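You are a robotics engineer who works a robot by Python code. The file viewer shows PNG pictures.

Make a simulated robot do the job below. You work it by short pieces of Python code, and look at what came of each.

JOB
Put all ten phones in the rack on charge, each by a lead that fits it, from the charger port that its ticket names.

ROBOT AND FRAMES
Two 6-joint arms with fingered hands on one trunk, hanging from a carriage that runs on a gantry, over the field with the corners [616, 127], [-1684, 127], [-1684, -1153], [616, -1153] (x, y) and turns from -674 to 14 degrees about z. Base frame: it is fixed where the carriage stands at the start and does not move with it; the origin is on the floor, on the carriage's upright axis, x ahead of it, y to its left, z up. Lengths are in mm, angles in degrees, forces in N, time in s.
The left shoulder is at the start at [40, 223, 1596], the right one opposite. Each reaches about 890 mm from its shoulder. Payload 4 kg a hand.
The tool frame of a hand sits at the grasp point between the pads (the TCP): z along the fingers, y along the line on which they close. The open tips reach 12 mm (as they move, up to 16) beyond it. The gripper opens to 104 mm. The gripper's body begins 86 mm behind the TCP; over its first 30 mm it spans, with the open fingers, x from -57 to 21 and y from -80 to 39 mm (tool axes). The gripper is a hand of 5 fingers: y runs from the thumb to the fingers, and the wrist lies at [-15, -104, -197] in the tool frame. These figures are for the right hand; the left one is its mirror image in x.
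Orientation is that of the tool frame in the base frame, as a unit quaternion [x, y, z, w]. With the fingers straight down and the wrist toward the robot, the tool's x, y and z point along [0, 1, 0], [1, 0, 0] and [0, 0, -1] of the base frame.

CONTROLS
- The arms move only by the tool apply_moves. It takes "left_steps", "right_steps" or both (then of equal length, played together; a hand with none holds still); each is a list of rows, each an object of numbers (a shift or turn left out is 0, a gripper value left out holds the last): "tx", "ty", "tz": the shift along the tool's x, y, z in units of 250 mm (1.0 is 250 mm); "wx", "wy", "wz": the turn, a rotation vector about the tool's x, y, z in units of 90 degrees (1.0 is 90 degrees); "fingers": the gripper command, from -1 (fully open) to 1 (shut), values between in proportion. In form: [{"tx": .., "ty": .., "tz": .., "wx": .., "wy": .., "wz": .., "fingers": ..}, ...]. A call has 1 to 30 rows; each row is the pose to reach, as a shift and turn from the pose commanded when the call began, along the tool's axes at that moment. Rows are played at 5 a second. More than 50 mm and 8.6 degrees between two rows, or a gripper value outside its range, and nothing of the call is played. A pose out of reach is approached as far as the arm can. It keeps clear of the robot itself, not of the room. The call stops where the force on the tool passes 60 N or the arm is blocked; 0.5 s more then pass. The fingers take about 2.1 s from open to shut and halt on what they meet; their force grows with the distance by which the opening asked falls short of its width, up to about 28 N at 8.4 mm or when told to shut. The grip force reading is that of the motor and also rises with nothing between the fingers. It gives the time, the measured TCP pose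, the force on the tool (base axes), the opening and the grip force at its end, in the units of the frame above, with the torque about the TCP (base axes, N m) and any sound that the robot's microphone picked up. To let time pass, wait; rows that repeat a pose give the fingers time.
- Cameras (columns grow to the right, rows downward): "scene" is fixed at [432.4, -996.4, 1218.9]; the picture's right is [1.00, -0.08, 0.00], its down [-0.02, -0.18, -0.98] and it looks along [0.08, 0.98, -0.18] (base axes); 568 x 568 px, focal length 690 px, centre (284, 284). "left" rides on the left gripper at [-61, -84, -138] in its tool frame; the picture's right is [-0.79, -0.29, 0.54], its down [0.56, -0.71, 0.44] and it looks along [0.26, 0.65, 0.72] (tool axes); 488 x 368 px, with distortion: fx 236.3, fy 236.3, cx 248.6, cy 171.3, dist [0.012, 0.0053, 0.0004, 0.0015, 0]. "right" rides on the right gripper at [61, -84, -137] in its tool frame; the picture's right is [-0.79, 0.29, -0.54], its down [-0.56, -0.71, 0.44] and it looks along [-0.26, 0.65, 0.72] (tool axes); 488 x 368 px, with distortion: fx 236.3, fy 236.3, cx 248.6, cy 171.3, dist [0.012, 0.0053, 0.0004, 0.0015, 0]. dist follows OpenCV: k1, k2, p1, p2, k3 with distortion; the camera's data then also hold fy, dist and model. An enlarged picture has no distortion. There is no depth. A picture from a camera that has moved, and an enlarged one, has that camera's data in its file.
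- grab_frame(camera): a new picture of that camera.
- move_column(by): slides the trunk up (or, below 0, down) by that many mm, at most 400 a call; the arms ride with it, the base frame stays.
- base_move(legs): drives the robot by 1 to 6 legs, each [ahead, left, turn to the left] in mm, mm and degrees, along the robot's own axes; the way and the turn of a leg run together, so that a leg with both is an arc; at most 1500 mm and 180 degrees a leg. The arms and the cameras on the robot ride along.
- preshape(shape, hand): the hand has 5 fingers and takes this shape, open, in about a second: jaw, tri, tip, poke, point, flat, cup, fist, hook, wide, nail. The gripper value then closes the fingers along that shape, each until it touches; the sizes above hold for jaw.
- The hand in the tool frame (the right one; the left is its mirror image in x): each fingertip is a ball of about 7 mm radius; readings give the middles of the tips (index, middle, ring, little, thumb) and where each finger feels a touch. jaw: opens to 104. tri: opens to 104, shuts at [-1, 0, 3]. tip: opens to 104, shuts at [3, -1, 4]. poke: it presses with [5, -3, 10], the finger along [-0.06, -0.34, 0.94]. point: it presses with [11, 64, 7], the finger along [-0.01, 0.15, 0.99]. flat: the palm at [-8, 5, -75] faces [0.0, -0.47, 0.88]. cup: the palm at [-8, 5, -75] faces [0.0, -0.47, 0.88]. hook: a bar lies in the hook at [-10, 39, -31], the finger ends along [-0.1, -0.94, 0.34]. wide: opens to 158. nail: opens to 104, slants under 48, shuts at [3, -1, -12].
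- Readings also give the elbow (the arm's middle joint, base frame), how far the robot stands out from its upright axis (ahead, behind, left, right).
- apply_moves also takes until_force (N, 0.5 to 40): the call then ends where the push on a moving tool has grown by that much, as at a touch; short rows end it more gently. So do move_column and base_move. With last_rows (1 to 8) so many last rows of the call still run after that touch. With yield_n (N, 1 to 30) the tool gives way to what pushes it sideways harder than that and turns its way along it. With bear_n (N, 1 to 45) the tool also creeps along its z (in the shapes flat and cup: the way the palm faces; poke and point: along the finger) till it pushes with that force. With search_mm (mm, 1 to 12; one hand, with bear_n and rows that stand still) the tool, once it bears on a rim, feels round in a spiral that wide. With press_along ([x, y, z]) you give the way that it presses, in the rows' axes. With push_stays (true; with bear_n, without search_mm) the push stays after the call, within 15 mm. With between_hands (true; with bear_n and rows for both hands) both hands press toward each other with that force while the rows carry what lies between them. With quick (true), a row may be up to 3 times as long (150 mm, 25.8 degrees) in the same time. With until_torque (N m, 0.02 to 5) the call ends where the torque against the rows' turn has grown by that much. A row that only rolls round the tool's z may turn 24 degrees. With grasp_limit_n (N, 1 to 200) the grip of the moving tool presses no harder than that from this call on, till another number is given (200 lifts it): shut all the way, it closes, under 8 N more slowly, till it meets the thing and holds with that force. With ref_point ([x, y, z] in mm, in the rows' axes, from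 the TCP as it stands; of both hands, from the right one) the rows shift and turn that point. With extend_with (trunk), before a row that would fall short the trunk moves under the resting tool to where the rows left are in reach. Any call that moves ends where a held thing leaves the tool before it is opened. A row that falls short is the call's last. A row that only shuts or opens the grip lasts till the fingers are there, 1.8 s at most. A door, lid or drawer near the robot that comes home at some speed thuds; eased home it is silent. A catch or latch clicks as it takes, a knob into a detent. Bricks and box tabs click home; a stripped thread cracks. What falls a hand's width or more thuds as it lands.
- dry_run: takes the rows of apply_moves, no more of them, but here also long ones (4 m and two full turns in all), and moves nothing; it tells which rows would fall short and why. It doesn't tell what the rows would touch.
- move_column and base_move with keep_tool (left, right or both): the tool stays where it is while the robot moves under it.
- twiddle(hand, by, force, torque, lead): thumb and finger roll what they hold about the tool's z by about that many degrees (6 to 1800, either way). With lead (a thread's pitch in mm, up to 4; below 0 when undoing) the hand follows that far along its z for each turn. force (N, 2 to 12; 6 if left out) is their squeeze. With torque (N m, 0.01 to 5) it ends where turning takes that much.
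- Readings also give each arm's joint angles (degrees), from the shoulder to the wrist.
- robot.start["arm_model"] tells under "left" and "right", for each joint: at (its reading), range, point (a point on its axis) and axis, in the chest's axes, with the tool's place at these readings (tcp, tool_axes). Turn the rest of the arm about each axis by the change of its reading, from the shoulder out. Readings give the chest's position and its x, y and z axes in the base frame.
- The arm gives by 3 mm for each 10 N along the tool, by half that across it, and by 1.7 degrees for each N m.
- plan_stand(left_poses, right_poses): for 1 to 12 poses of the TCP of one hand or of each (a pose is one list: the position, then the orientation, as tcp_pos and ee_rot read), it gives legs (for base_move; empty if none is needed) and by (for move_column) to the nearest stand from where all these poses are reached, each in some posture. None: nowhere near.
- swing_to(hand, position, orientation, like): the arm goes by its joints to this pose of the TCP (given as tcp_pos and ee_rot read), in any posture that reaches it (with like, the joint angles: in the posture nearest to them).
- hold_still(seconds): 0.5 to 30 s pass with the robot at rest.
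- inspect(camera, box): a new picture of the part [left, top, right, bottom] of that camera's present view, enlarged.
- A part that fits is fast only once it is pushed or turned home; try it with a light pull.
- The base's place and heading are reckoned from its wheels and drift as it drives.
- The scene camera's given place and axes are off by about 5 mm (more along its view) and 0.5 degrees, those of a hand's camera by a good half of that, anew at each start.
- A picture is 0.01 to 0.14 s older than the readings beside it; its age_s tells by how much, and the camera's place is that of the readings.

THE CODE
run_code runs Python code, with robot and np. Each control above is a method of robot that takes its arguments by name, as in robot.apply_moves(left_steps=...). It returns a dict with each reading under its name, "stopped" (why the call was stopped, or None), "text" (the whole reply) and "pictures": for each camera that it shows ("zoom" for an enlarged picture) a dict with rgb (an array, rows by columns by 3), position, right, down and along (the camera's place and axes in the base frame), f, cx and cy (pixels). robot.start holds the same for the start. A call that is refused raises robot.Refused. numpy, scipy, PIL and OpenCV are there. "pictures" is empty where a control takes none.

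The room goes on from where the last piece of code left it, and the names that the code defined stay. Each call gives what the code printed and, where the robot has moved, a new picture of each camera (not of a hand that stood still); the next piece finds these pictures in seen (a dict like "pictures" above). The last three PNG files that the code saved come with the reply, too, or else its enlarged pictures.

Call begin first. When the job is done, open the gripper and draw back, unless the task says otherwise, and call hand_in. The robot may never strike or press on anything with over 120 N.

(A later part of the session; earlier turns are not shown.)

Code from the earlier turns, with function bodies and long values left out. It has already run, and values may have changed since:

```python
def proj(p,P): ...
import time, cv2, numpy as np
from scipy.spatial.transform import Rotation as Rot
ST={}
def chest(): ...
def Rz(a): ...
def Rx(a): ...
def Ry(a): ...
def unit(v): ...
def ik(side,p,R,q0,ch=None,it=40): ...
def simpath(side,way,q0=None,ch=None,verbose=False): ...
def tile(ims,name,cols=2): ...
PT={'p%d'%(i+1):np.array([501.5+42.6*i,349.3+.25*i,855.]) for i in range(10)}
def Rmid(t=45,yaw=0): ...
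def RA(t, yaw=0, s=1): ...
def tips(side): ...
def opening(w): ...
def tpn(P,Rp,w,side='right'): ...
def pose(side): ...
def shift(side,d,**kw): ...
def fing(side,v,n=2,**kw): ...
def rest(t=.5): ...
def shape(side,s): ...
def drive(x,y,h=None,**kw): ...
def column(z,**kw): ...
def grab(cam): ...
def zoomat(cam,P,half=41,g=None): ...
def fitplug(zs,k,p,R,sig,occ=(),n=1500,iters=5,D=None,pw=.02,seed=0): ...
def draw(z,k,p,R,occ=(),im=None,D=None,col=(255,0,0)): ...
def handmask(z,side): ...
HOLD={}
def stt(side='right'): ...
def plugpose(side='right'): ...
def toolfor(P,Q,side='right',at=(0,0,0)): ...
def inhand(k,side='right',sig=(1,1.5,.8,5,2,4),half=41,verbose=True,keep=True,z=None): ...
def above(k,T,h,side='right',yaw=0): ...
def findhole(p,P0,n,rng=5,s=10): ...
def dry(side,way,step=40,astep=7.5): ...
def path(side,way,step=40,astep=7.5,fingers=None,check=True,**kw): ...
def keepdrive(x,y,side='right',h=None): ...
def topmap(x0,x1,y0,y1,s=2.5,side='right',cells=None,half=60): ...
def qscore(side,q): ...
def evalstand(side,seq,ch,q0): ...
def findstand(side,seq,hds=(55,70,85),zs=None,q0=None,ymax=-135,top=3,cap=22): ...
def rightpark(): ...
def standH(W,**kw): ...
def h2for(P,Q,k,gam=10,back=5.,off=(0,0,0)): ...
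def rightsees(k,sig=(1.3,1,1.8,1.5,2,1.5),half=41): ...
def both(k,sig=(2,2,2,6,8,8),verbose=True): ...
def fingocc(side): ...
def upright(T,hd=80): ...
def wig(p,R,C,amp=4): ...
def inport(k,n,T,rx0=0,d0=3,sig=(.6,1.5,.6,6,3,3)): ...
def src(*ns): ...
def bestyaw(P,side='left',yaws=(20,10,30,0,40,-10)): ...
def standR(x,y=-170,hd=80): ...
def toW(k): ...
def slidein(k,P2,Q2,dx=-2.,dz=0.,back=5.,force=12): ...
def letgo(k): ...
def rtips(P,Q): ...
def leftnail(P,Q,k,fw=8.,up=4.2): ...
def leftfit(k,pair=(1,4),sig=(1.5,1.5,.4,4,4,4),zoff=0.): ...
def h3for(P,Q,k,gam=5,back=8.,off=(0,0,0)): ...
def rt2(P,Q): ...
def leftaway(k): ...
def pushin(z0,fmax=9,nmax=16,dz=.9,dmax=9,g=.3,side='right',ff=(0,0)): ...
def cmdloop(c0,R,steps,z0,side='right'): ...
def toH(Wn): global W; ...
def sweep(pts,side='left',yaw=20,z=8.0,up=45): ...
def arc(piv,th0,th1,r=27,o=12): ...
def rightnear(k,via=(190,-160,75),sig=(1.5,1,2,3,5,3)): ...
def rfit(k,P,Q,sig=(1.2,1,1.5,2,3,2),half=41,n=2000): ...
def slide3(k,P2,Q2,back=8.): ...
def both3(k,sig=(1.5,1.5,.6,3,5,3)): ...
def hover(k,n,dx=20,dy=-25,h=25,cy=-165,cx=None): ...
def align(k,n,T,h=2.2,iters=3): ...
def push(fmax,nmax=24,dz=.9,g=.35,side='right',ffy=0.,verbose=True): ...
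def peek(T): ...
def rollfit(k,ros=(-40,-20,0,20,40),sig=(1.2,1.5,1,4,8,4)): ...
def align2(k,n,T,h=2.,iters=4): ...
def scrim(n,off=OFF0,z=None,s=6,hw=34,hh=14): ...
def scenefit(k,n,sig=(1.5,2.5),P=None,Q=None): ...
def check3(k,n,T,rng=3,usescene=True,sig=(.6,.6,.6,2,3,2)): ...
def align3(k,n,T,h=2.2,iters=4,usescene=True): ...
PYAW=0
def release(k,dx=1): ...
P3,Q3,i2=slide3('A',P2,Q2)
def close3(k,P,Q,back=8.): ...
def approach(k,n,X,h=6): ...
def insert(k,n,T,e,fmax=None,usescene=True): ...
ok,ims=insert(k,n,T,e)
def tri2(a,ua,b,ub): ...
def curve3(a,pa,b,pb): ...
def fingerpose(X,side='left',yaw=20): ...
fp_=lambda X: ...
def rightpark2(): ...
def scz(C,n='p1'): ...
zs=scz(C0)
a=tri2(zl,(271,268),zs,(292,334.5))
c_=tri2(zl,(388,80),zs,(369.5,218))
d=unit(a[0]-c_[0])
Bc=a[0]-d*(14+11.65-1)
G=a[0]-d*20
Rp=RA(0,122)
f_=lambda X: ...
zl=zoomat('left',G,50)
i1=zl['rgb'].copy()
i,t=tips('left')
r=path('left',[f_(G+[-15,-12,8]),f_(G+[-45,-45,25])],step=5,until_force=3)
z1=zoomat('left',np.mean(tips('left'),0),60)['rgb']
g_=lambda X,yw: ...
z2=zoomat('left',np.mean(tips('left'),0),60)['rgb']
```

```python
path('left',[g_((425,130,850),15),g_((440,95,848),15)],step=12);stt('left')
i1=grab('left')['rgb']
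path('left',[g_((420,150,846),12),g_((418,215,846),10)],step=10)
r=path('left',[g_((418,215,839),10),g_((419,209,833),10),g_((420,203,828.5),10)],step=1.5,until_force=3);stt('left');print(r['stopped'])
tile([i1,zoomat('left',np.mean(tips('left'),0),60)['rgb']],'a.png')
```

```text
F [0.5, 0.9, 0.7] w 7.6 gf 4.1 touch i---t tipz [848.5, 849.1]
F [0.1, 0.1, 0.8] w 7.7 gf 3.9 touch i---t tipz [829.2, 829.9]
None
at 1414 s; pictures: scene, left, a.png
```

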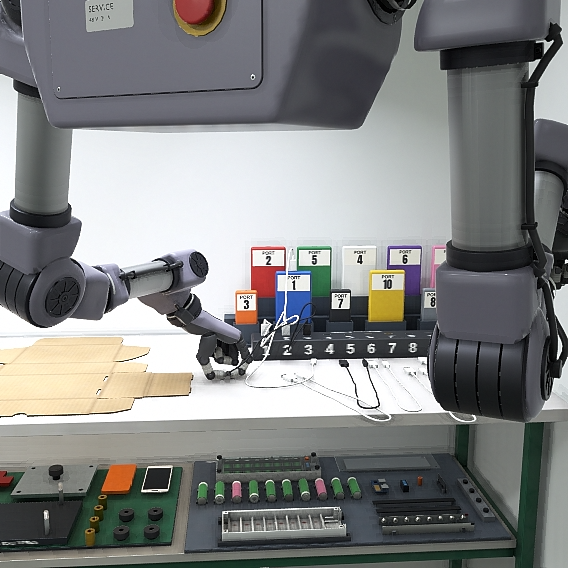

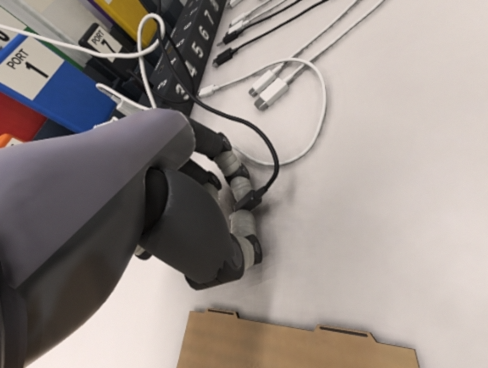

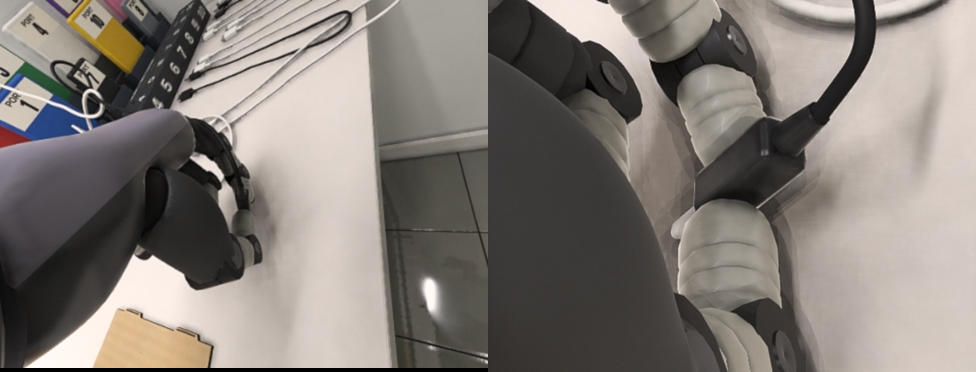

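```python
m=np.mean(tips('left'),0);Rw=Rz(10)@Rx(-24)@Rz(-10)
p,R=pose('left');r=path('left',[(m+[0,0,.8]+Rw@(p-m),Rw@R)],astep=2,until_force=3);stt('left');print(r['stopped'])
shift('left',[0,0,25],step=5);rest()
i,t=tips('left');m=(i+t)/2;z=zoomat('left',m);handmask(z,'left');occ=fingocc('left');p,R=z['tool'];out=[]
for pit in(-45,-30,-15):
  for ro in(-30,0,30):
    Q0=Rz(10)@Rx(pit)@Ry(ro);P1,Q1,s,d=fitplug([z],'P',m+Q0@[0,-6,-1],Q0,(1.5,3,2,7,12,7),occ,n=1500);out.append((s,P1,Q1));print(pit,ro,round(s,2),d,(Q1.T@(i-P1)).round(1),(Q1.T@(t-P1)).round(1))
s,P1,Q1=max(out,key=lambda o:o[0]);HOLD['left']=(R.T@(P1-p),R.T@Q1)
tile([draw(z,'P',P1,Q1,occ),zoomat('scene',np.array([500,270,880.]),70)['rgb']],'a.png')
```

```text
F [-0.1, 0.2, 1.0] w 7.7 gf 4.3 touch i---t tipz [830.4, 830.6]
None
-45 -30 0.72 [-0.26  1.01  1.03  2.27 12.63 -1.34] [10.4  4.8 -3.8] [-10.    5.2   3.5]
-45 0 0.74 [ 0.95  2.09 -0.4   1.36 -5.49 -1.43] [ 9.8  3.9 -0.1] [-11.7   3.9   2.9]
-45 30 0.73 [ 0.62  1.61  0.54  2.36 -9.    0.77] [9.8 4.2 3.8] [-10.8   4.6  -3.1]
-30 -30 0.68 [ 0.68  1.53 -0.31 -8.42 15.97  5.27] [ 9.7  3.7 -1.3] [-11.1   4.9   4.8]
-30 0 0.72 [  1.42   2.6   -0.21 -12.25  -4.92   0.38] [9.5 2.8 0.7] [-12.    3.3   3.4]
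-30 30 0.69 [ -0.07   1.58   1.59 -10.06  -3.7   -4.47] [9.6 4.  4.6] [-10.2   4.9  -4.2]
-15 -30 0.59 [ 0.65  3.5   0.7  -7.6  16.33 15.44] [10.   0.  -2.5] [-10.2   5.1   3.6]
-15 0 0.61 [  0.89   3.55   0.81 -10.93 -10.66  13.08] [10.  -0.1 -1.7] [-10.4   5.1   3.3]
-15 30 0.61 [  1.39   3.45   1.13 -18.81  -4.9   -0.39] [8.5 0.5 4.8] [-11.3   4.3  -3.2]
at 1419 s; pictures: scene, left, a.png
```

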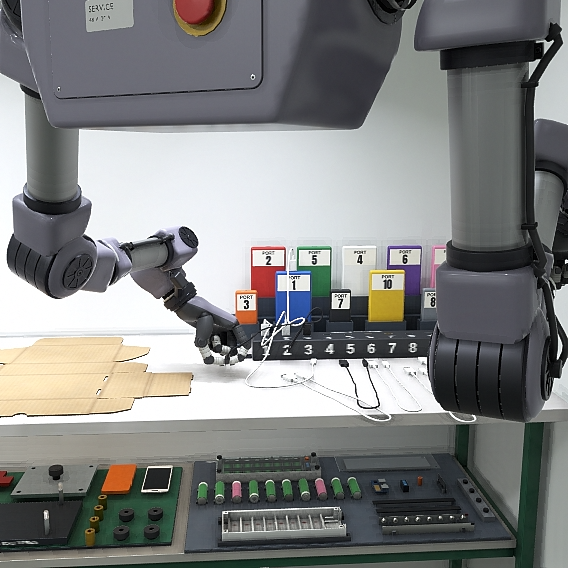

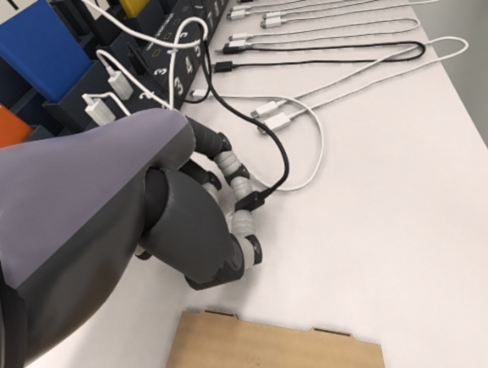

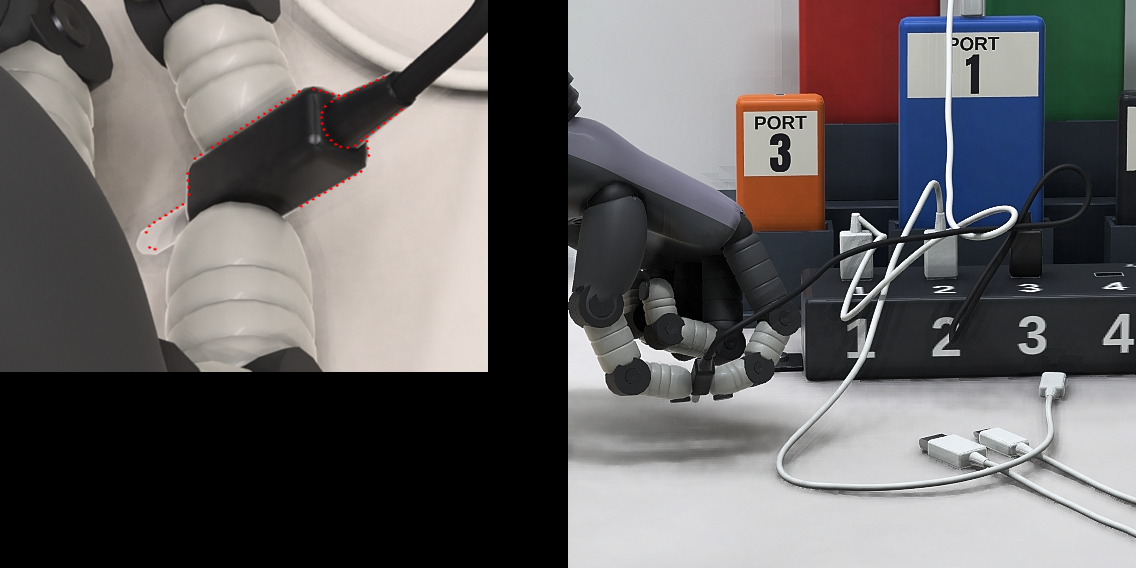

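```python
fing('left',1,n=3,grasp_limit_n=11);stt('left')
W=np.array([640,165,940.]);QP=Rx(-38)@Ry(-12)
P,Q=plugpose('left')
path('left',[toolfor(np.array([450,150,930.]),Q,'left'),toolfor(np.array([550,140,945.]),QP,'left'),toolfor(W,QP,'left')],step=20);stt('left')
cH=np.array([W[0],W[1],0])-Rz(55)@[571,24,0];keepdrive(cH[0],cH[1],'left')
path('left',[toolfor(W,QP,'left')]);rest()
z,i1=inhand('P','left',sig=(1,1.5,1,6,8,5))
shape('right','nail');fing('right',opening(18));rightpark()
P2,Q2,i2=rightnear('P',via=(170,-160,75),sig=(1.5,1.5,2,3,8,3))
tile([i1,i2],'a.png')
```

```text
F [0.0, -0.2, -0.1] w 7.5 gf 4.9 touch i---t tipz [854.9, 854.7]
F [-0.8, -0.1, 0.2] w 6.4 gf 5.7 touch i---t tipz [939.7, 938.1]
fit 0.73 moved [-0.71  0.6   0.06 -1.61 -5.19 -2.89] sd [0.3 0.6 0.5 0.4 1.3 0.3] tips in plug [ 8.8  3.4 -0.7] [-9.7  4.1  4.4]
Traceback (most recent call last):
  File "code193", line 9, in <module>
    P2,Q2,i2=rightnear('P',via=(170,-160,75),sig=(1.5,1.5,2,3,8,3))
             ~~~~~~~~~^^^^^^^^^^^^^^^^^^^^^^^^^^^^^^^^^^^^^^^^^^^^^
  File "code152", line 8, in rightnear
    path('right',[(W+via,Rz(-15)@Rmid(35)),h3for(P,Q,k,off=(45,-45,0)),h3for(P,Q,k,off=(40,-14,0))]);rest()
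    ~~~~^^^^^^^^^^^^^^^^^^^^^^^^^^^^^^^^^^^^^^^^^^^^^^^^^^^^^^^^^^^^^^^^^^^^^^^^^^^^^^^^^^^^^^^^^^^^
  File "code61", line 6, in path
    if 'every row is in reach' not in r['text']: raise RuntimeError('dry: '+r['text'].split('\n')[0][:200])
                                                 ^^^^^^^^^^^^^^^^^^^^^^^^^^^^^^^^^^^^^^^^^^^^^^^^^^^^^^^^^^
RuntimeError: dry: right hand would fall short: row 8, 9, 10, 11 (row 8: the arm would meet the robot's body; short by 34.0 mm and 4.0 degrees; the last pose is in reach with the trunk moved by 100.0 mm; with extend_wit
at 1432 s; pictures: scene, right, left, 2000_zoom.png
```

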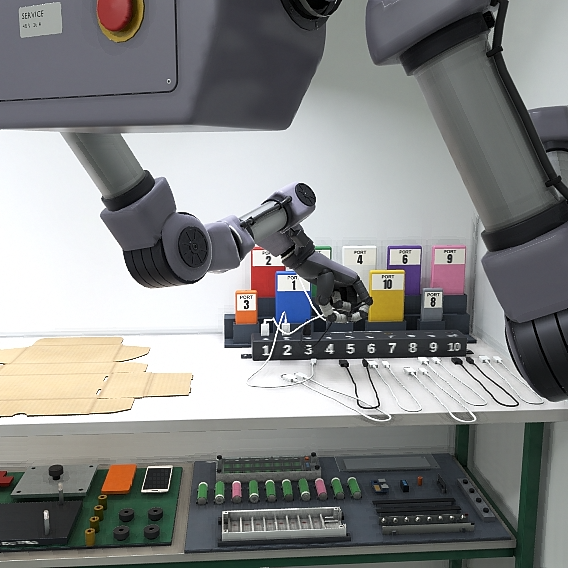

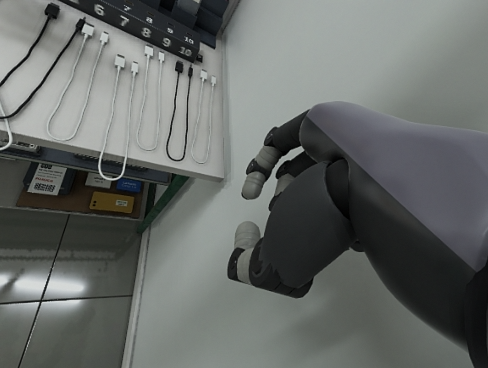

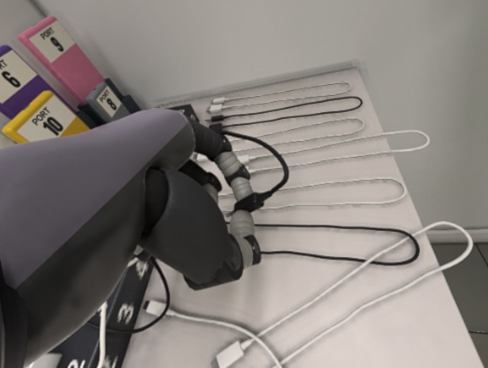

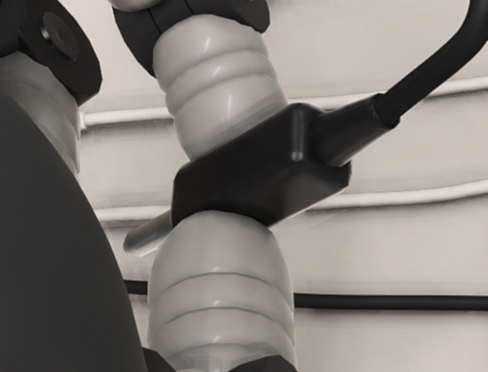

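```python
QP=Rx(-28)@Ry(-12)
path('left',[toolfor(W+[-10,10,60],QP,'left')],step=10);rest()
i1=zoomat('scene',np.array([610,230,940.]),70)['rgb'];i2=grab('left')['rgb']
tile([i1,i2],'a.png')
```

```text
Traceback (most recent call last):
  File "code194", line 2, in <module>
    path('left',[toolfor(W+[-10,10,60],QP,'left')],step=10);rest()
    ~~~~^^^^^^^^^^^^^^^^^^^^^^^^^^^^^^^^^^^^^^^^^^^^^^^^^^^
  File "code61", line 6, in path
    if 'every row is in reach' not in r['text']: raise RuntimeError('dry: '+r['text'].split('\n')[0][:200])
                                                 ^^^^^^^^^^^^^^^^^^^^^^^^^^^^^^^^^^^^^^^^^^^^^^^^^^^^^^^^^^
RuntimeError: dry: left hand would fall short: row 1, 2 (row 1: the arm would meet the robot's body; short by 19.0 mm and 4.0 degrees; another posture of the arm reaches the last pose; with extend_with the robot looks f
at 1432 s; pictures: scene
```

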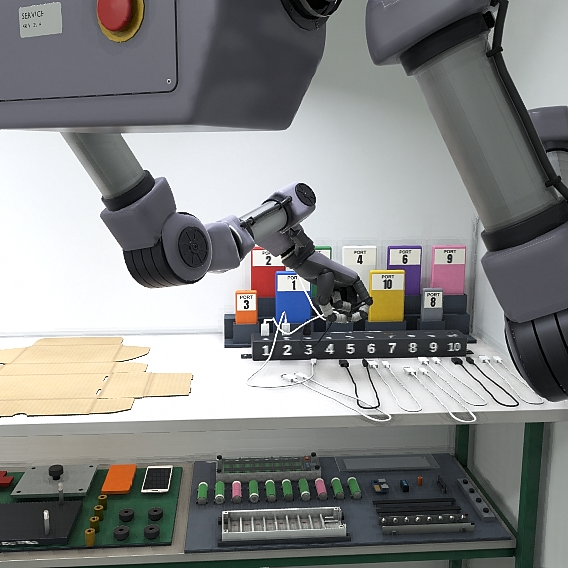

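```python
QR0=np.array([7.4,-9.9,0,75.5,103.8,-37.5,-106.7]);QL0=np.array([28.1,-8.4,0,69.8,40.4,-75.2,-25.5])
def searchH(k,dists=(540,580,620,660),lats=(-15,25,65),dzs=(450,500),pits=(-25,-35,-45),rolls=(-12,-25),yaws=(-10,0,10),hd=55,top=6):
    out=[];cR=Rz(hd)
    for D in dists:
     for l in lats:
      for dz in dzs:
       ch=(np.array([0,0,dz])-cR@[D,l,0],cR)
       for pi in pits:
        for ro in rolls:
         for yw in yaws:
          Q=Rz(yw)@Rx(pi)@Ry(ro);P=np.zeros(3)
          ql,e,_=ik('left',*toolfor(P,Q,'left'),QL0,ch,15)
          if e>1 or ql[1]<-10: continue
          qr,e,Pj=ik('right',*h3for(P,Q,k),QR0,ch,15)
          if e>1: continue
          out.append((round(min(qscore('left',ql),qscore('right',qr)),1),D,l,dz,pi,ro,yw,int(Pj[:,0].max()),ql.round().tolist(),qr.round().tolist()))
    out.sort(reverse=True);print(*out[:top],sep='\n');return out
import time;t0=time.time();o=searchH('P');print(time.time()-t0)
```

```text
(np.float64(3.7), 620, 65, 500, -35, -25, 0, 51, [28.0, -9.0, 0.0, 62.0, 27.0, -58.0, -27.0], [27.0, -10.0, 0.0, 42.0, 108.0, -43.0, -127.0])
(np.float64(3.5), 660, 65, 450, -25, -25, -10, 14, [36.0, -9.0, 0.0, 59.0, 29.0, -61.0, -39.0], [33.0, -10.0, 0.0, 31.0, 134.0, -45.0, -152.0])
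(np.float64(3.0), 660, 25, 500, -35, -25, -10, 14, [54.0, -9.0, 0.0, 18.0, 42.0, -47.0, -48.0], [33.0, -7.0, 0.0, 30.0, 126.0, -39.0, -142.0])
(np.float64(2.0), 660, 25, 500, -45, -25, 0, 51, [54.0, -9.0, 0.0, 17.0, 41.0, -46.0, -34.0], [33.0, -8.0, 0.0, 42.0, 90.0, -38.0, -106.0])
(np.float64(1.0), 620, 65, 500, -45, -25, 10, 86, [28.0, -9.0, 0.0, 62.0, 27.0, -58.0, -13.0], [30.0, -11.0, 0.0, 46.0, 83.0, -47.0, -103.0])
(np.float64(0.6), 660, 65, 450, -35, -25, 0, 51, [36.0, -9.0, 0.0, 58.0, 27.0, -61.0, -24.0], [30.0, -11.0, 0.0, 49.0, 98.0, -39.0, -114.0])
1.274230718612671
at 1432 s; pictures: none, as the robot has not moved
```

```python
o=searchH('P',dists=(560,600,640),lats=(0,30,60,90,120),dzs=(450,490),pits=(-25,-35,-45),rolls=(-25,-35,-45),yaws=(-15,0,15,30),top=10)
P,Q=plugpose('left');print(np.degrees(Rot.from_matrix(Q).as_euler('ZXY')),chest()[0])
```

```text
(np.float64(10.6), 640, 30, 490, -25, -45, -15, 27, [29.0, -7.0, 0.0, 57.0, 55.0, -47.0, -53.0], [28.0, -7.0, 0.0, 39.0, 120.0, -46.0, -155.0])
(np.float64(7.3), 640, 60, 490, -35, -45, 0, 82, [24.0, -8.0, 0.0, 65.0, 42.0, -42.0, -28.0], [38.0, -8.0, 0.0, 31.0, 98.0, -51.0, -135.0])
(np.float64(6.8), 640, 60, 490, -35, -35, 0, 68, [28.0, -8.0, 0.0, 62.0, 34.0, -50.0, -27.0], [35.0, -8.0, 0.0, 33.0, 105.0, -47.0, -132.0])
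(np.float64(6.8), 600, 30, 490, -25, -45, -15, 27, [20.0, -8.0, 0.0, 70.0, 51.0, -50.0, -49.0], [16.0, -8.0, 0.0, 58.0, 111.0, -43.0, -145.0])
(np.float64(5.5), 640, 30, 490, -25, -35, -15, 12, [32.0, -9.0, 0.0, 55.0, 42.0, -52.0, -49.0], [31.0, -7.0, 0.0, 30.0, 134.0, -49.0, -160.0])
(np.float64(5.2), 640, 60, 490, -25, -45, -15, 27, [29.0, -4.0, 0.0, 58.0, 58.0, -49.0, -54.0], [32.0, -9.0, 0.0, 30.0, 124.0, -47.0, -162.0])
(np.float64(5.0), 640, 0, 490, -35, -45, -15, 28, [34.0, -9.0, 0.0, 49.0, 52.0, -49.0, -44.0], [21.0, -8.0, 0.0, 60.0, 91.0, -38.0, -121.0])
(np.float64(4.7), 640, 30, 450, -25, -45, -15, 27, [27.0, -8.0, 0.0, 67.0, 48.0, -52.0, -44.0], [21.0, -9.0, 0.0, 61.0, 103.0, -40.0, -136.0])
(np.float64(4.7), 600, 90, 490, -25, -35, 0, 68, [16.0, -8.0, 0.0, 79.0, 31.0, -49.0, -32.0], [35.0, -9.0, 0.0, 21.0, 122.0, -58.0, -154.0])
(np.float64(4.6), 640, 60, 490, -35, -25, 0, 51, [33.0, -9.0, 0.0, 57.0, 28.0, -57.0, -27.0], [32.0, -9.0, 0.0, 36.0, 111.0, -43.0, -129.0])
[ -4.1 -38.8 -19.7] [ 359.5 -331.2 1389. ]
at 1432 s; pictures: none, as the robot has not moved
```

```python
r=column(1439);print(chest()[0],r['stopped'] if r else None);stt('left')
i1=zoomat('scene',np.array([610,230,940.]),70)['rgb'];i2=grab('left')['rgb']
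tile([i1,i2],'a.png')
```

```text
[ 358.7 -331.6 1439.2] None
F [0.0, 1.3, 0.3] w 6.4 gf 4.9 touch i---t tipz [988.9, 987.3]
at 1434 s; pictures: scene, right, left, a.png
```

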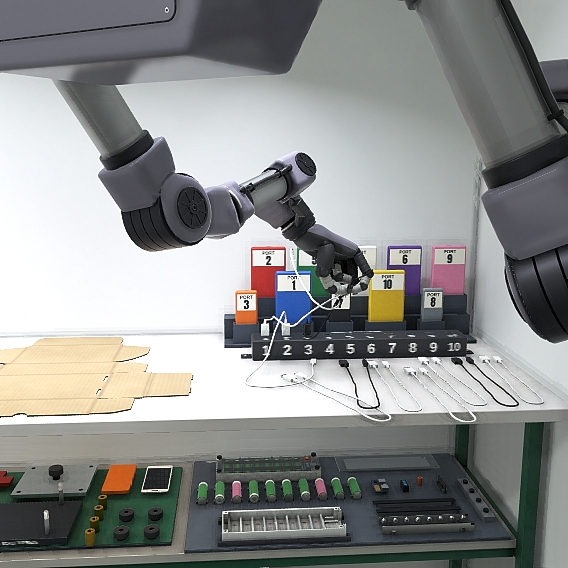

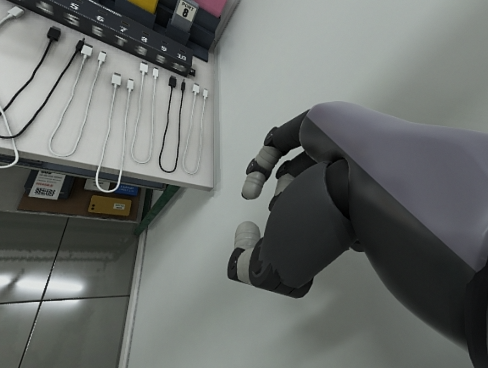

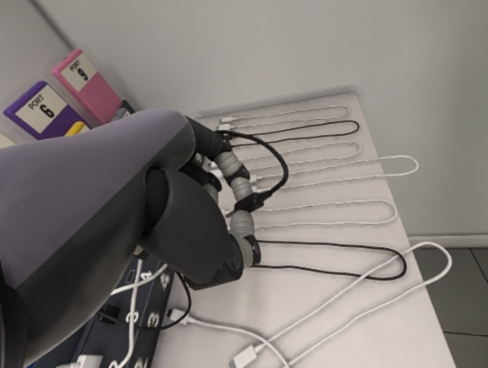

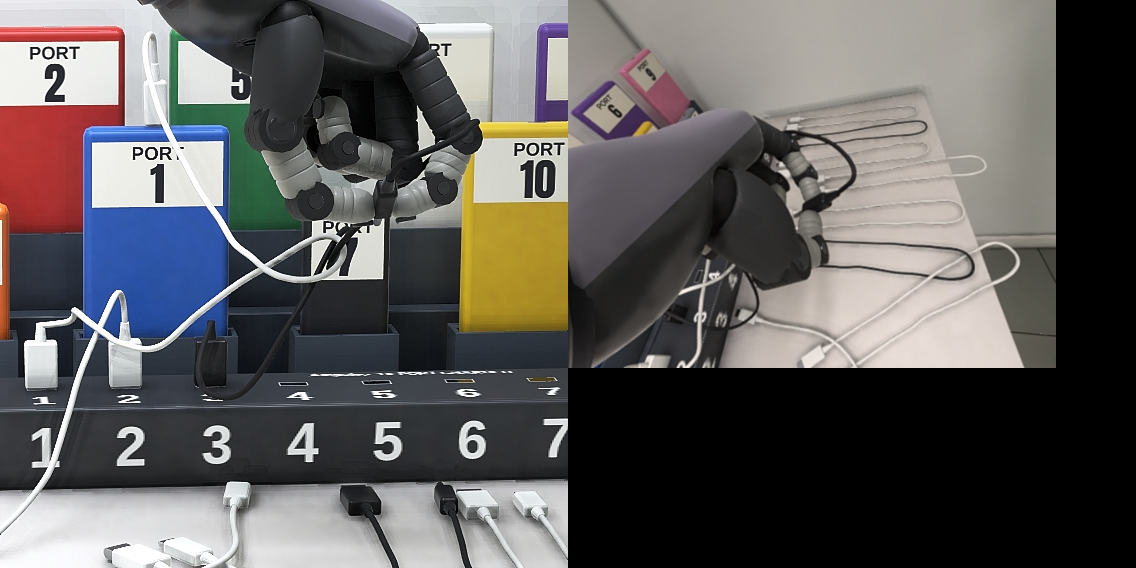

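```python
P,Q=plugpose('left')
path('left',[toolfor(np.array([590,180,950.]),Q,'left'),toolfor(np.array([520,190,945.]),Q,'left')],step=15);stt('left')
W=np.array([440,200,947.]);QP=Rz(-3)@Rx(-33)@Ry(-33)
def standW(D=620,l=42): c=np.array([W[0],W[1],0])-Rz(55)@[D,l,0];return c[0],c[1]
path('left',[toolfor(W+[10,0,0],Q,'left')],step=15)
drive(300,-331,55,keep_tool='left');path('left',[toolfor(W,QP,'left')],astep=5)
keepdrive(*standW(),'left');print(chest()[0],standW())
path('left',[toolfor(W,QP,'left')]);rest();stt('left')
z,i1=inhand('P','left',sig=(1,1.5,1,6,8,5))
tile([i1,zoomat('scene',np.array([520,250,920.]),80)['rgb']],'a.png')
```

```text
F [-0.8, -0.7, -0.1] w 6.4 gf 5.4 touch i---t tipz [944.4, 942.8]
[ 116.8 -329.8 1438.3] (np.float64(118.78699532248913), np.float64(-331.9644777859188))
F [-1.0, -0.4, -0.3] w 6.4 gf 4.8 touch i---t tipz [949.2, 943.9]
fit 0.74 moved [-0.26 -0.5   0.36  0.85  0.04 -0.55] sd [0.3 0.7 0.5 0.5 1.2 0.3] tips in plug [ 9.   3.9 -1.1] [-9.5  4.6  3.9]
at 1447 s; pictures: scene, right, left, a.png
```

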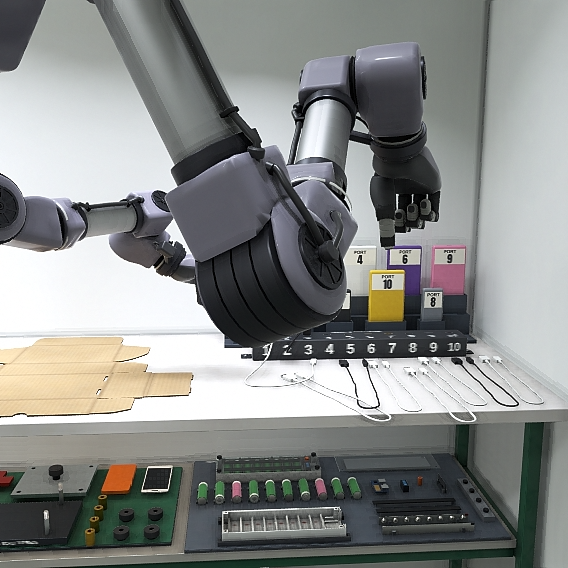

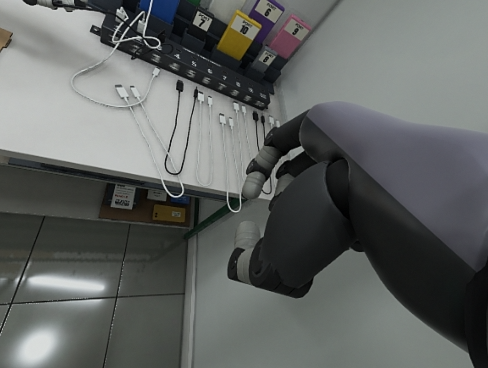

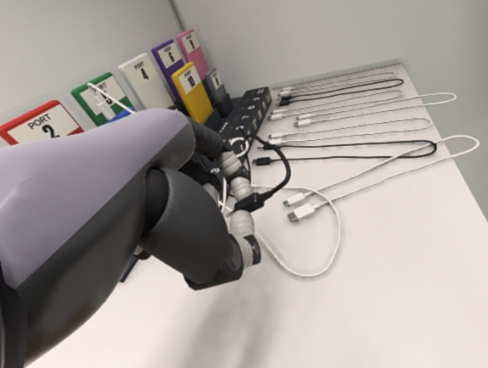

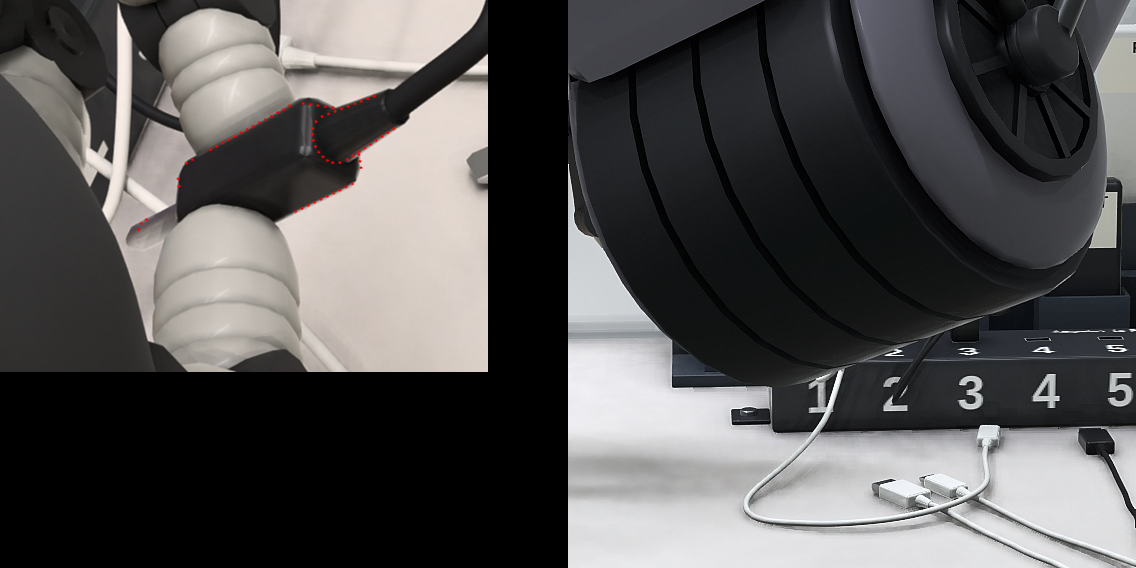

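```python
P,Q=plugpose('left')
path('right',[(W+(170,-170,85),Rz(-15)@Rmid(35)),h3for(P,Q,'P',off=(25,-85,0)),h3for(P,Q,'P',off=(15,-45,0))]);rest()
P2,Q2,i1=rightsees('P',(1.5,1.5,2,3,6,3))
r=path('right',[h3for(P2,Q2,'P',back=9,off=(0,-25,0)),h3for(P2,Q2,'P',back=9,off=(0,-4,0))],step=4,until_force=2.5);rest();stt('right');print(r['stopped'])
P3,Q3,i2=rfit('P',P2,Q2,sig=(1.2,1,1.5,2,4,2))
zl=zoomat('left',P3+Q3@[0,0,0]);handmask(zl,'left');occ=fingocc('right')+fingocc('left')
Pl,Ql,s,d=fitplug([zl],'P',P3,Q3,(1.5,1.5,1,2,3,2),occ);print(s,d)
tile([i1,i2,draw(zl,'P',Pl,Ql,occ)],'a.png')
```

```text
R sees 0.55 [ 0.85  0.29  1.53  2.86 12.45  1.72]
F [1.1, -1.2, 0.9] w 17.1 gf 0.0 touch None tipz [970.0, 942.6]
None
R 0.44 [-2.05  1.04 -1.11 -0.77  2.8  -2.68] rtips [[2.4, -14.1, 17.4], [1.8, -13.7, -15.4]]
0.7117446790395069 [ 0.91 -0.91 -0.62  1.99  0.83 -2.58]
at 1454 s; pictures: scene, right, a.png
```

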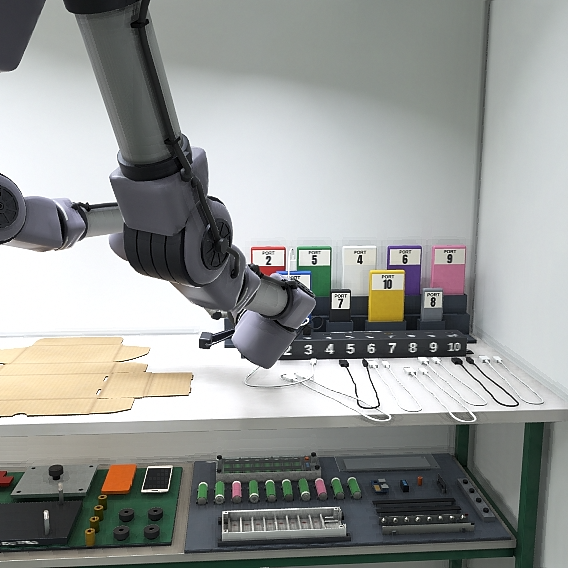

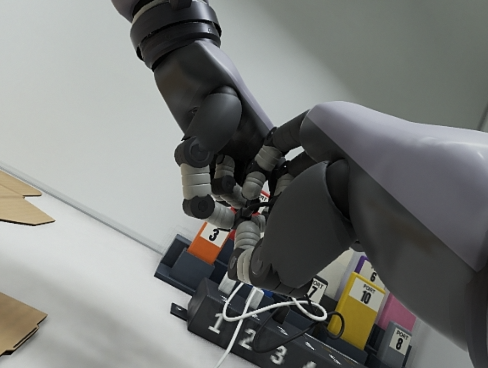

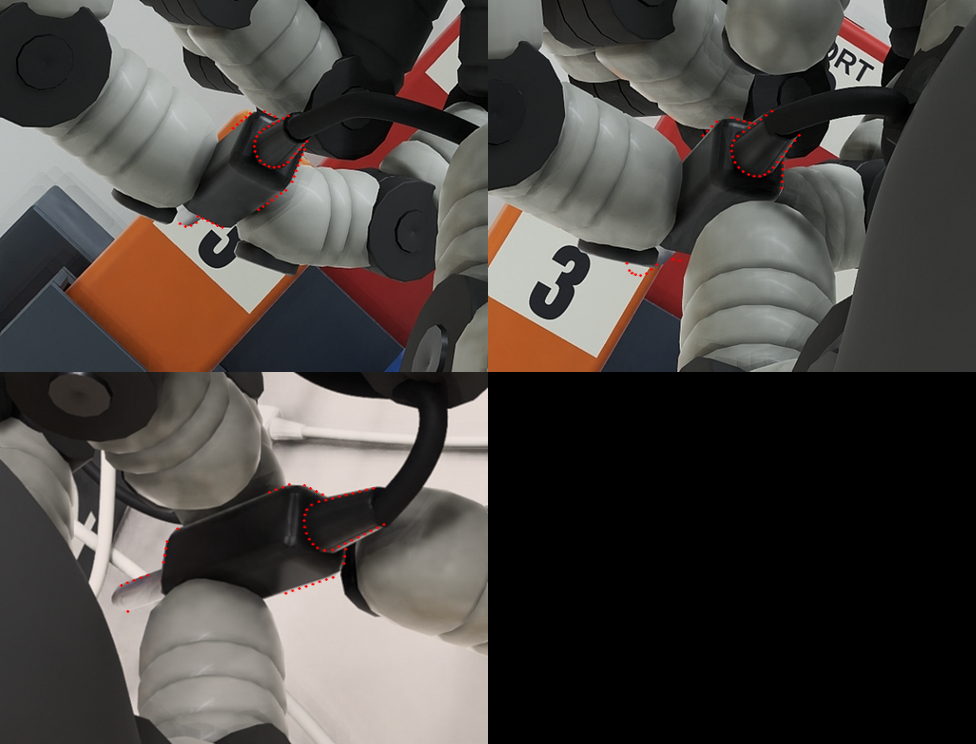

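```python
Pm=(P3+Pl)/2
r=path('right',[h3for(Pm,Ql,'P',back=8.5)],step=2,until_force=2.5);rest();stt('right');print(r['stopped'])
P4,Q4,i1=rfit('P',Pm,Ql,sig=(1,1,1.2,1.5,3,1.5))
close3('P',(P4+Pm)/2,Q4,back=8.5)
fing('left',opening(16),n=4);stt('right')
tile([i1]+both3('P'),'a.png')
```

```text
F [0.7, -1.0, 1.2] w 17.7 gf 0.0 touch None tipz [965.7, 937.5]
None
R 0.53 [-1.13 -0.76  1.87 -1.37 -2.33 -3.15] rtips [[3.5, -7.7, 14.1], [-0.1, -7.0, -18.5]]
F [1.0, 0.3, 2.2] w 2.5 gf 13.0 touch i---t tipz [958.8, 944.4]
[[-1.4, -7.9, 8.5], [0.5, -8.6, -10.2]]
F [-0.2, -0.6, 0.3] w 2.2 gf 13.2 touch i---t tipz [958.3, 944.4]
L 0.66 [-0.58 -1.03 -0.6  -1.31 -4.01 -1.23] R 0.67 [-0.21  0.21  0.4   0.42 -1.3   0.37] rtips [[0.6, -6.5, 8.8], [0.4, -7.6, -9.7]]
at 1462 s; pictures: scene, right, left, a.png
```

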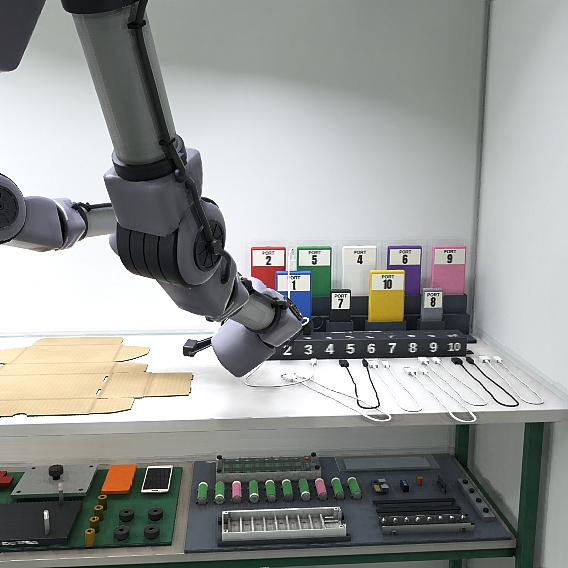

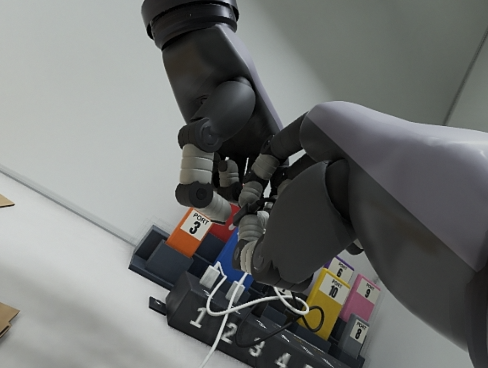

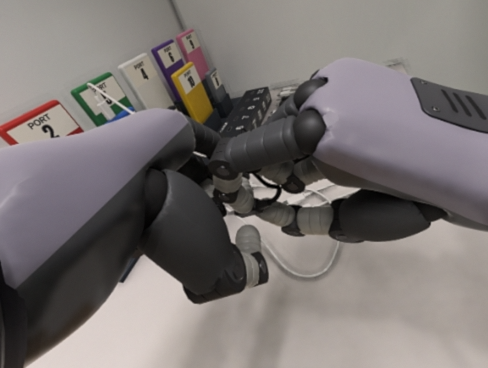

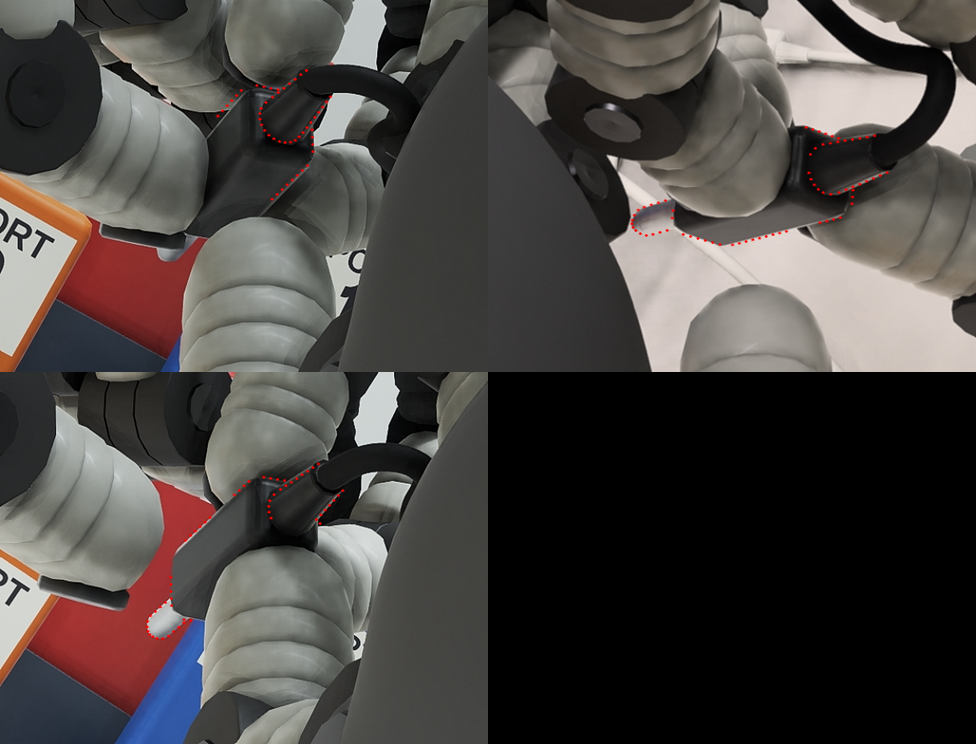

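```python
fing('left',opening(22));P,Q=plugpose('right');shift('left',Q@[-4,25,4]);shift('left',[-30,5,20])
X,s,ims=hover('P','f3',dx=10,dy=-28,h=22,cx=130)
tile(ims,'a.png')
```

```text
Traceback (most recent call last):
  File "code201", line 2, in <module>
    X,s,ims=hover('P','f3',dx=10,dy=-28,h=22,cx=130)
            ~~~~~^^^^^^^^^^^^^^^^^^^^^^^^^^^^^^^^^^^
  File "code155", line 7, in hover
    keepdrive(T[0]-350 if cx is None else cx,cy)
    ~~~~~~~~~^^^^^^^^^^^^^^^^^^^^^^^^^^^^^^^^^^^
  File "code69", line 6, in keepdrive
    r=drive(x,y,h,keep_tool=side);d=np.linalg.norm(pose(side)[0]-p)
RuntimeError: DRIVE STOP stopped in leg 1: the robot was blocked (the scanner: something stands in the base's way); the commanded pose is now the measured one
at 1488 s; pictures: scene, right, left
```

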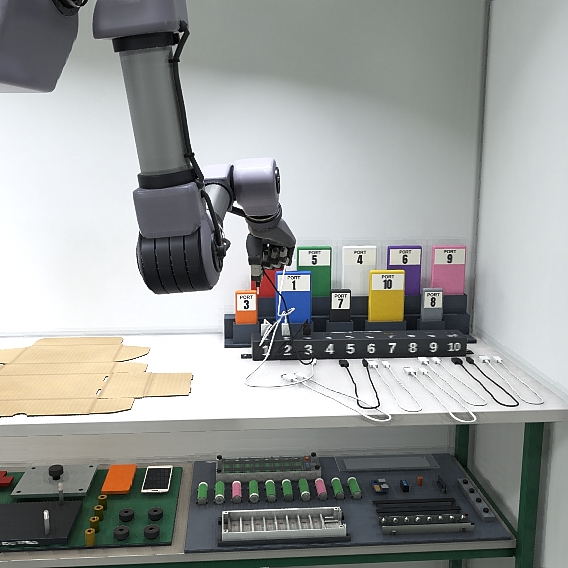

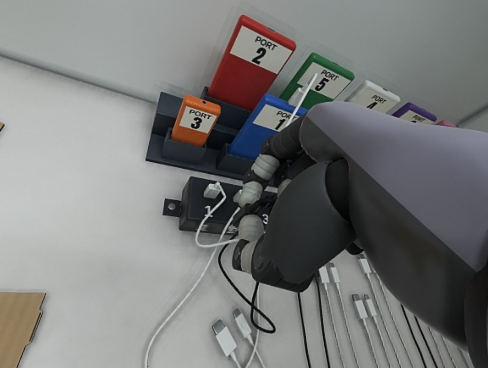

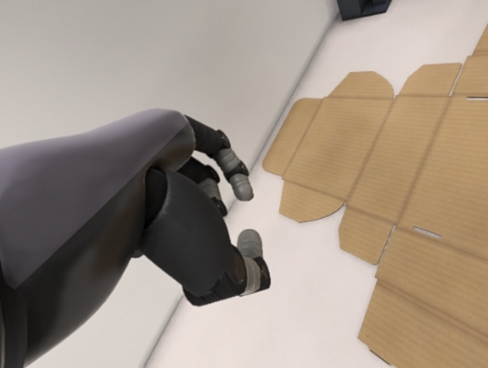

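```python
print(chest()[0],ST['robot x, y, heading'],ST['stands out'],pose('left')[0],ST['left_elbow'],ST['right_elbow']);stt('left');stt('right')
cp=chest()[0]
try:
    keepdrive(cp[0]+10,-215);keepdrive(130,-200)
except RuntimeError as ex: print(ex)
print(chest()[0])
```

```text
[ 103.  -164.3 1438.6] [101.2, -162.7, 80.0] [545.0, 94.0, 373.0, 376.0] [ -86.6  292.8 1052. ] [-196.0, -64.7, 1104.7] [371.0, -132.7, 1097.0]
F [0.2, -0.3, 0.1] w 22.7 gf 0.0 touch None tipz [1064.1, 1064.5]
F [-0.7, -0.8, 0.0] w 2.1 gf 13.1 touch i---t tipz [997.4, 998.1]
[ 129.3 -199.9 1439.3]
at 1492 s; pictures: scene, left
```

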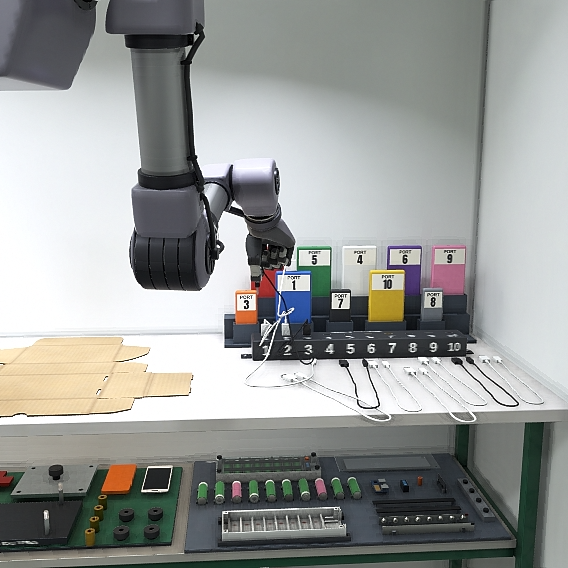

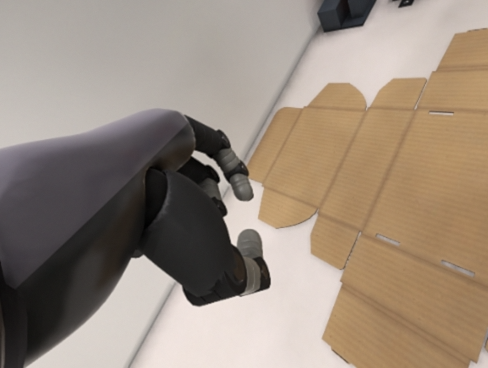

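```python
def hover2(k,n,dx=20,dy=-25,h=25):
    T=PT[n].copy();yw=PYAW if k=='P' else 0
    P,Q=plugpose();path('right',[above(k,np.array([T[0]+dx,(P[1]+T[1])/2,T[2]]),max(40,h),yaw=yw),above(k,T+[dx,dy,0],h,yaw=yw)],step=20);rest();stt('right')
    z,im=inhand(k,sig=(.7,.7,.7,3,3,2))
    X,s,im2=findhole(zoomat('right',T),T,n);print(X,round(s,2),X-T,ST['right_joint angles'])
    return X,s,[im,im2]
k,n='P','f3'
print(dry('right',[above(k,PT[n]+[0,0,-20],0)])['text'][:150])
X,s,ims=hover2(k,n,dx=10,dy=-28,h=22)
tile(ims,'a.png')
```

```text
every row is in reach
right fingertips at the last pose, as now bent (base frame): [[466.0, 441.0, 952.0], [482.0, 422.0, 997.0], [498.0, 415.0, 1002.
F [-0.1, -0.3, -0.6] w 2.1 gf 13.5 touch i---t tipz [993.4, 994.3]
fit 0.73 moved [-0.04  0.4  -0.16 -0.47  2.9  -0.33] sd [0.3 0.5 0.3 0.2 1.7 0.2] tips in plug [ 0.2 -7.   8.9] [  2.2  -7.6 -10.2]
[467.05 431.75 939.4 ] 0.95 [1.05 1.05 0.  ] [28.2, -4.3, 0.0, 70.8, -7.2, -60.1, 15.5]
at 1495 s; pictures: scene, right, a.png
```

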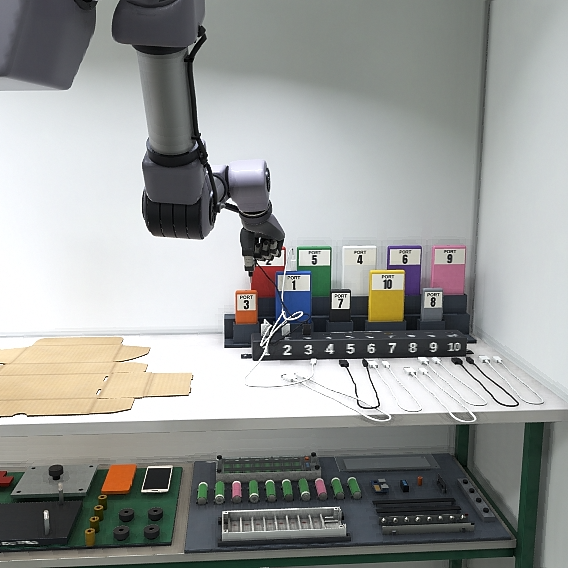

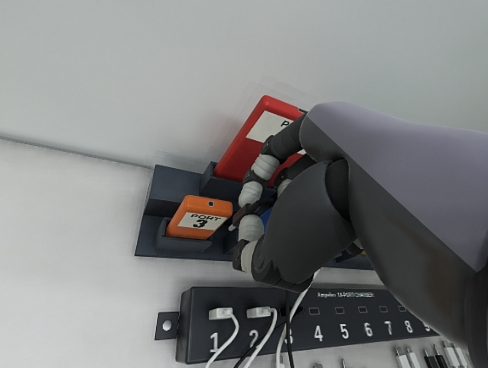

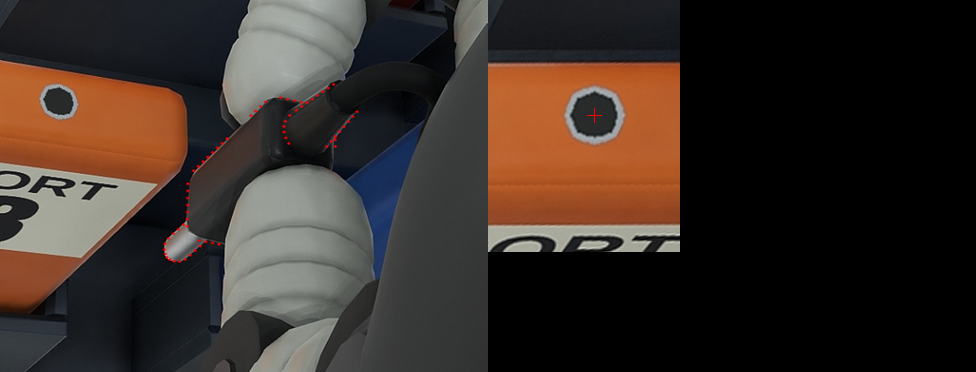

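```python
T,e,ims=approach(k,n,X,h=8)
tile(ims,'a.png')
```

```text
scene 0.79 dx 1.9 h 7.6 est h 8.1 tilt y -0.0
  hand: plug 0.66 rim 1.37 vis 1.00 T-PT [-0.4 -0.   0.5] e [1.9 1.7 7.6] tilt [ 0.1  0.  -1.5]
scene 0.81 dx -0.9 h 1.3 est h 2.1 tilt y 0.8
  hand: plug 0.66 rim 1.06 vis 0.68 T-PT [ 0.3 -0.6  0.9] e [-0.8  0.9  1.3] tilt [-0.2 -0.2 -3.2]
scene 0.85 dx 0.1 h 3.2 est h 2.8 tilt y 0.7
  hand: plug 0.68 rim 1.15 vis 0.75 T-PT [ 0.4 -0.6 -0.5] e [0.  0.5 3.2] tilt [ 0.1  0.  -1.8]
at 1500 s; pictures: scene, right, a.png
```

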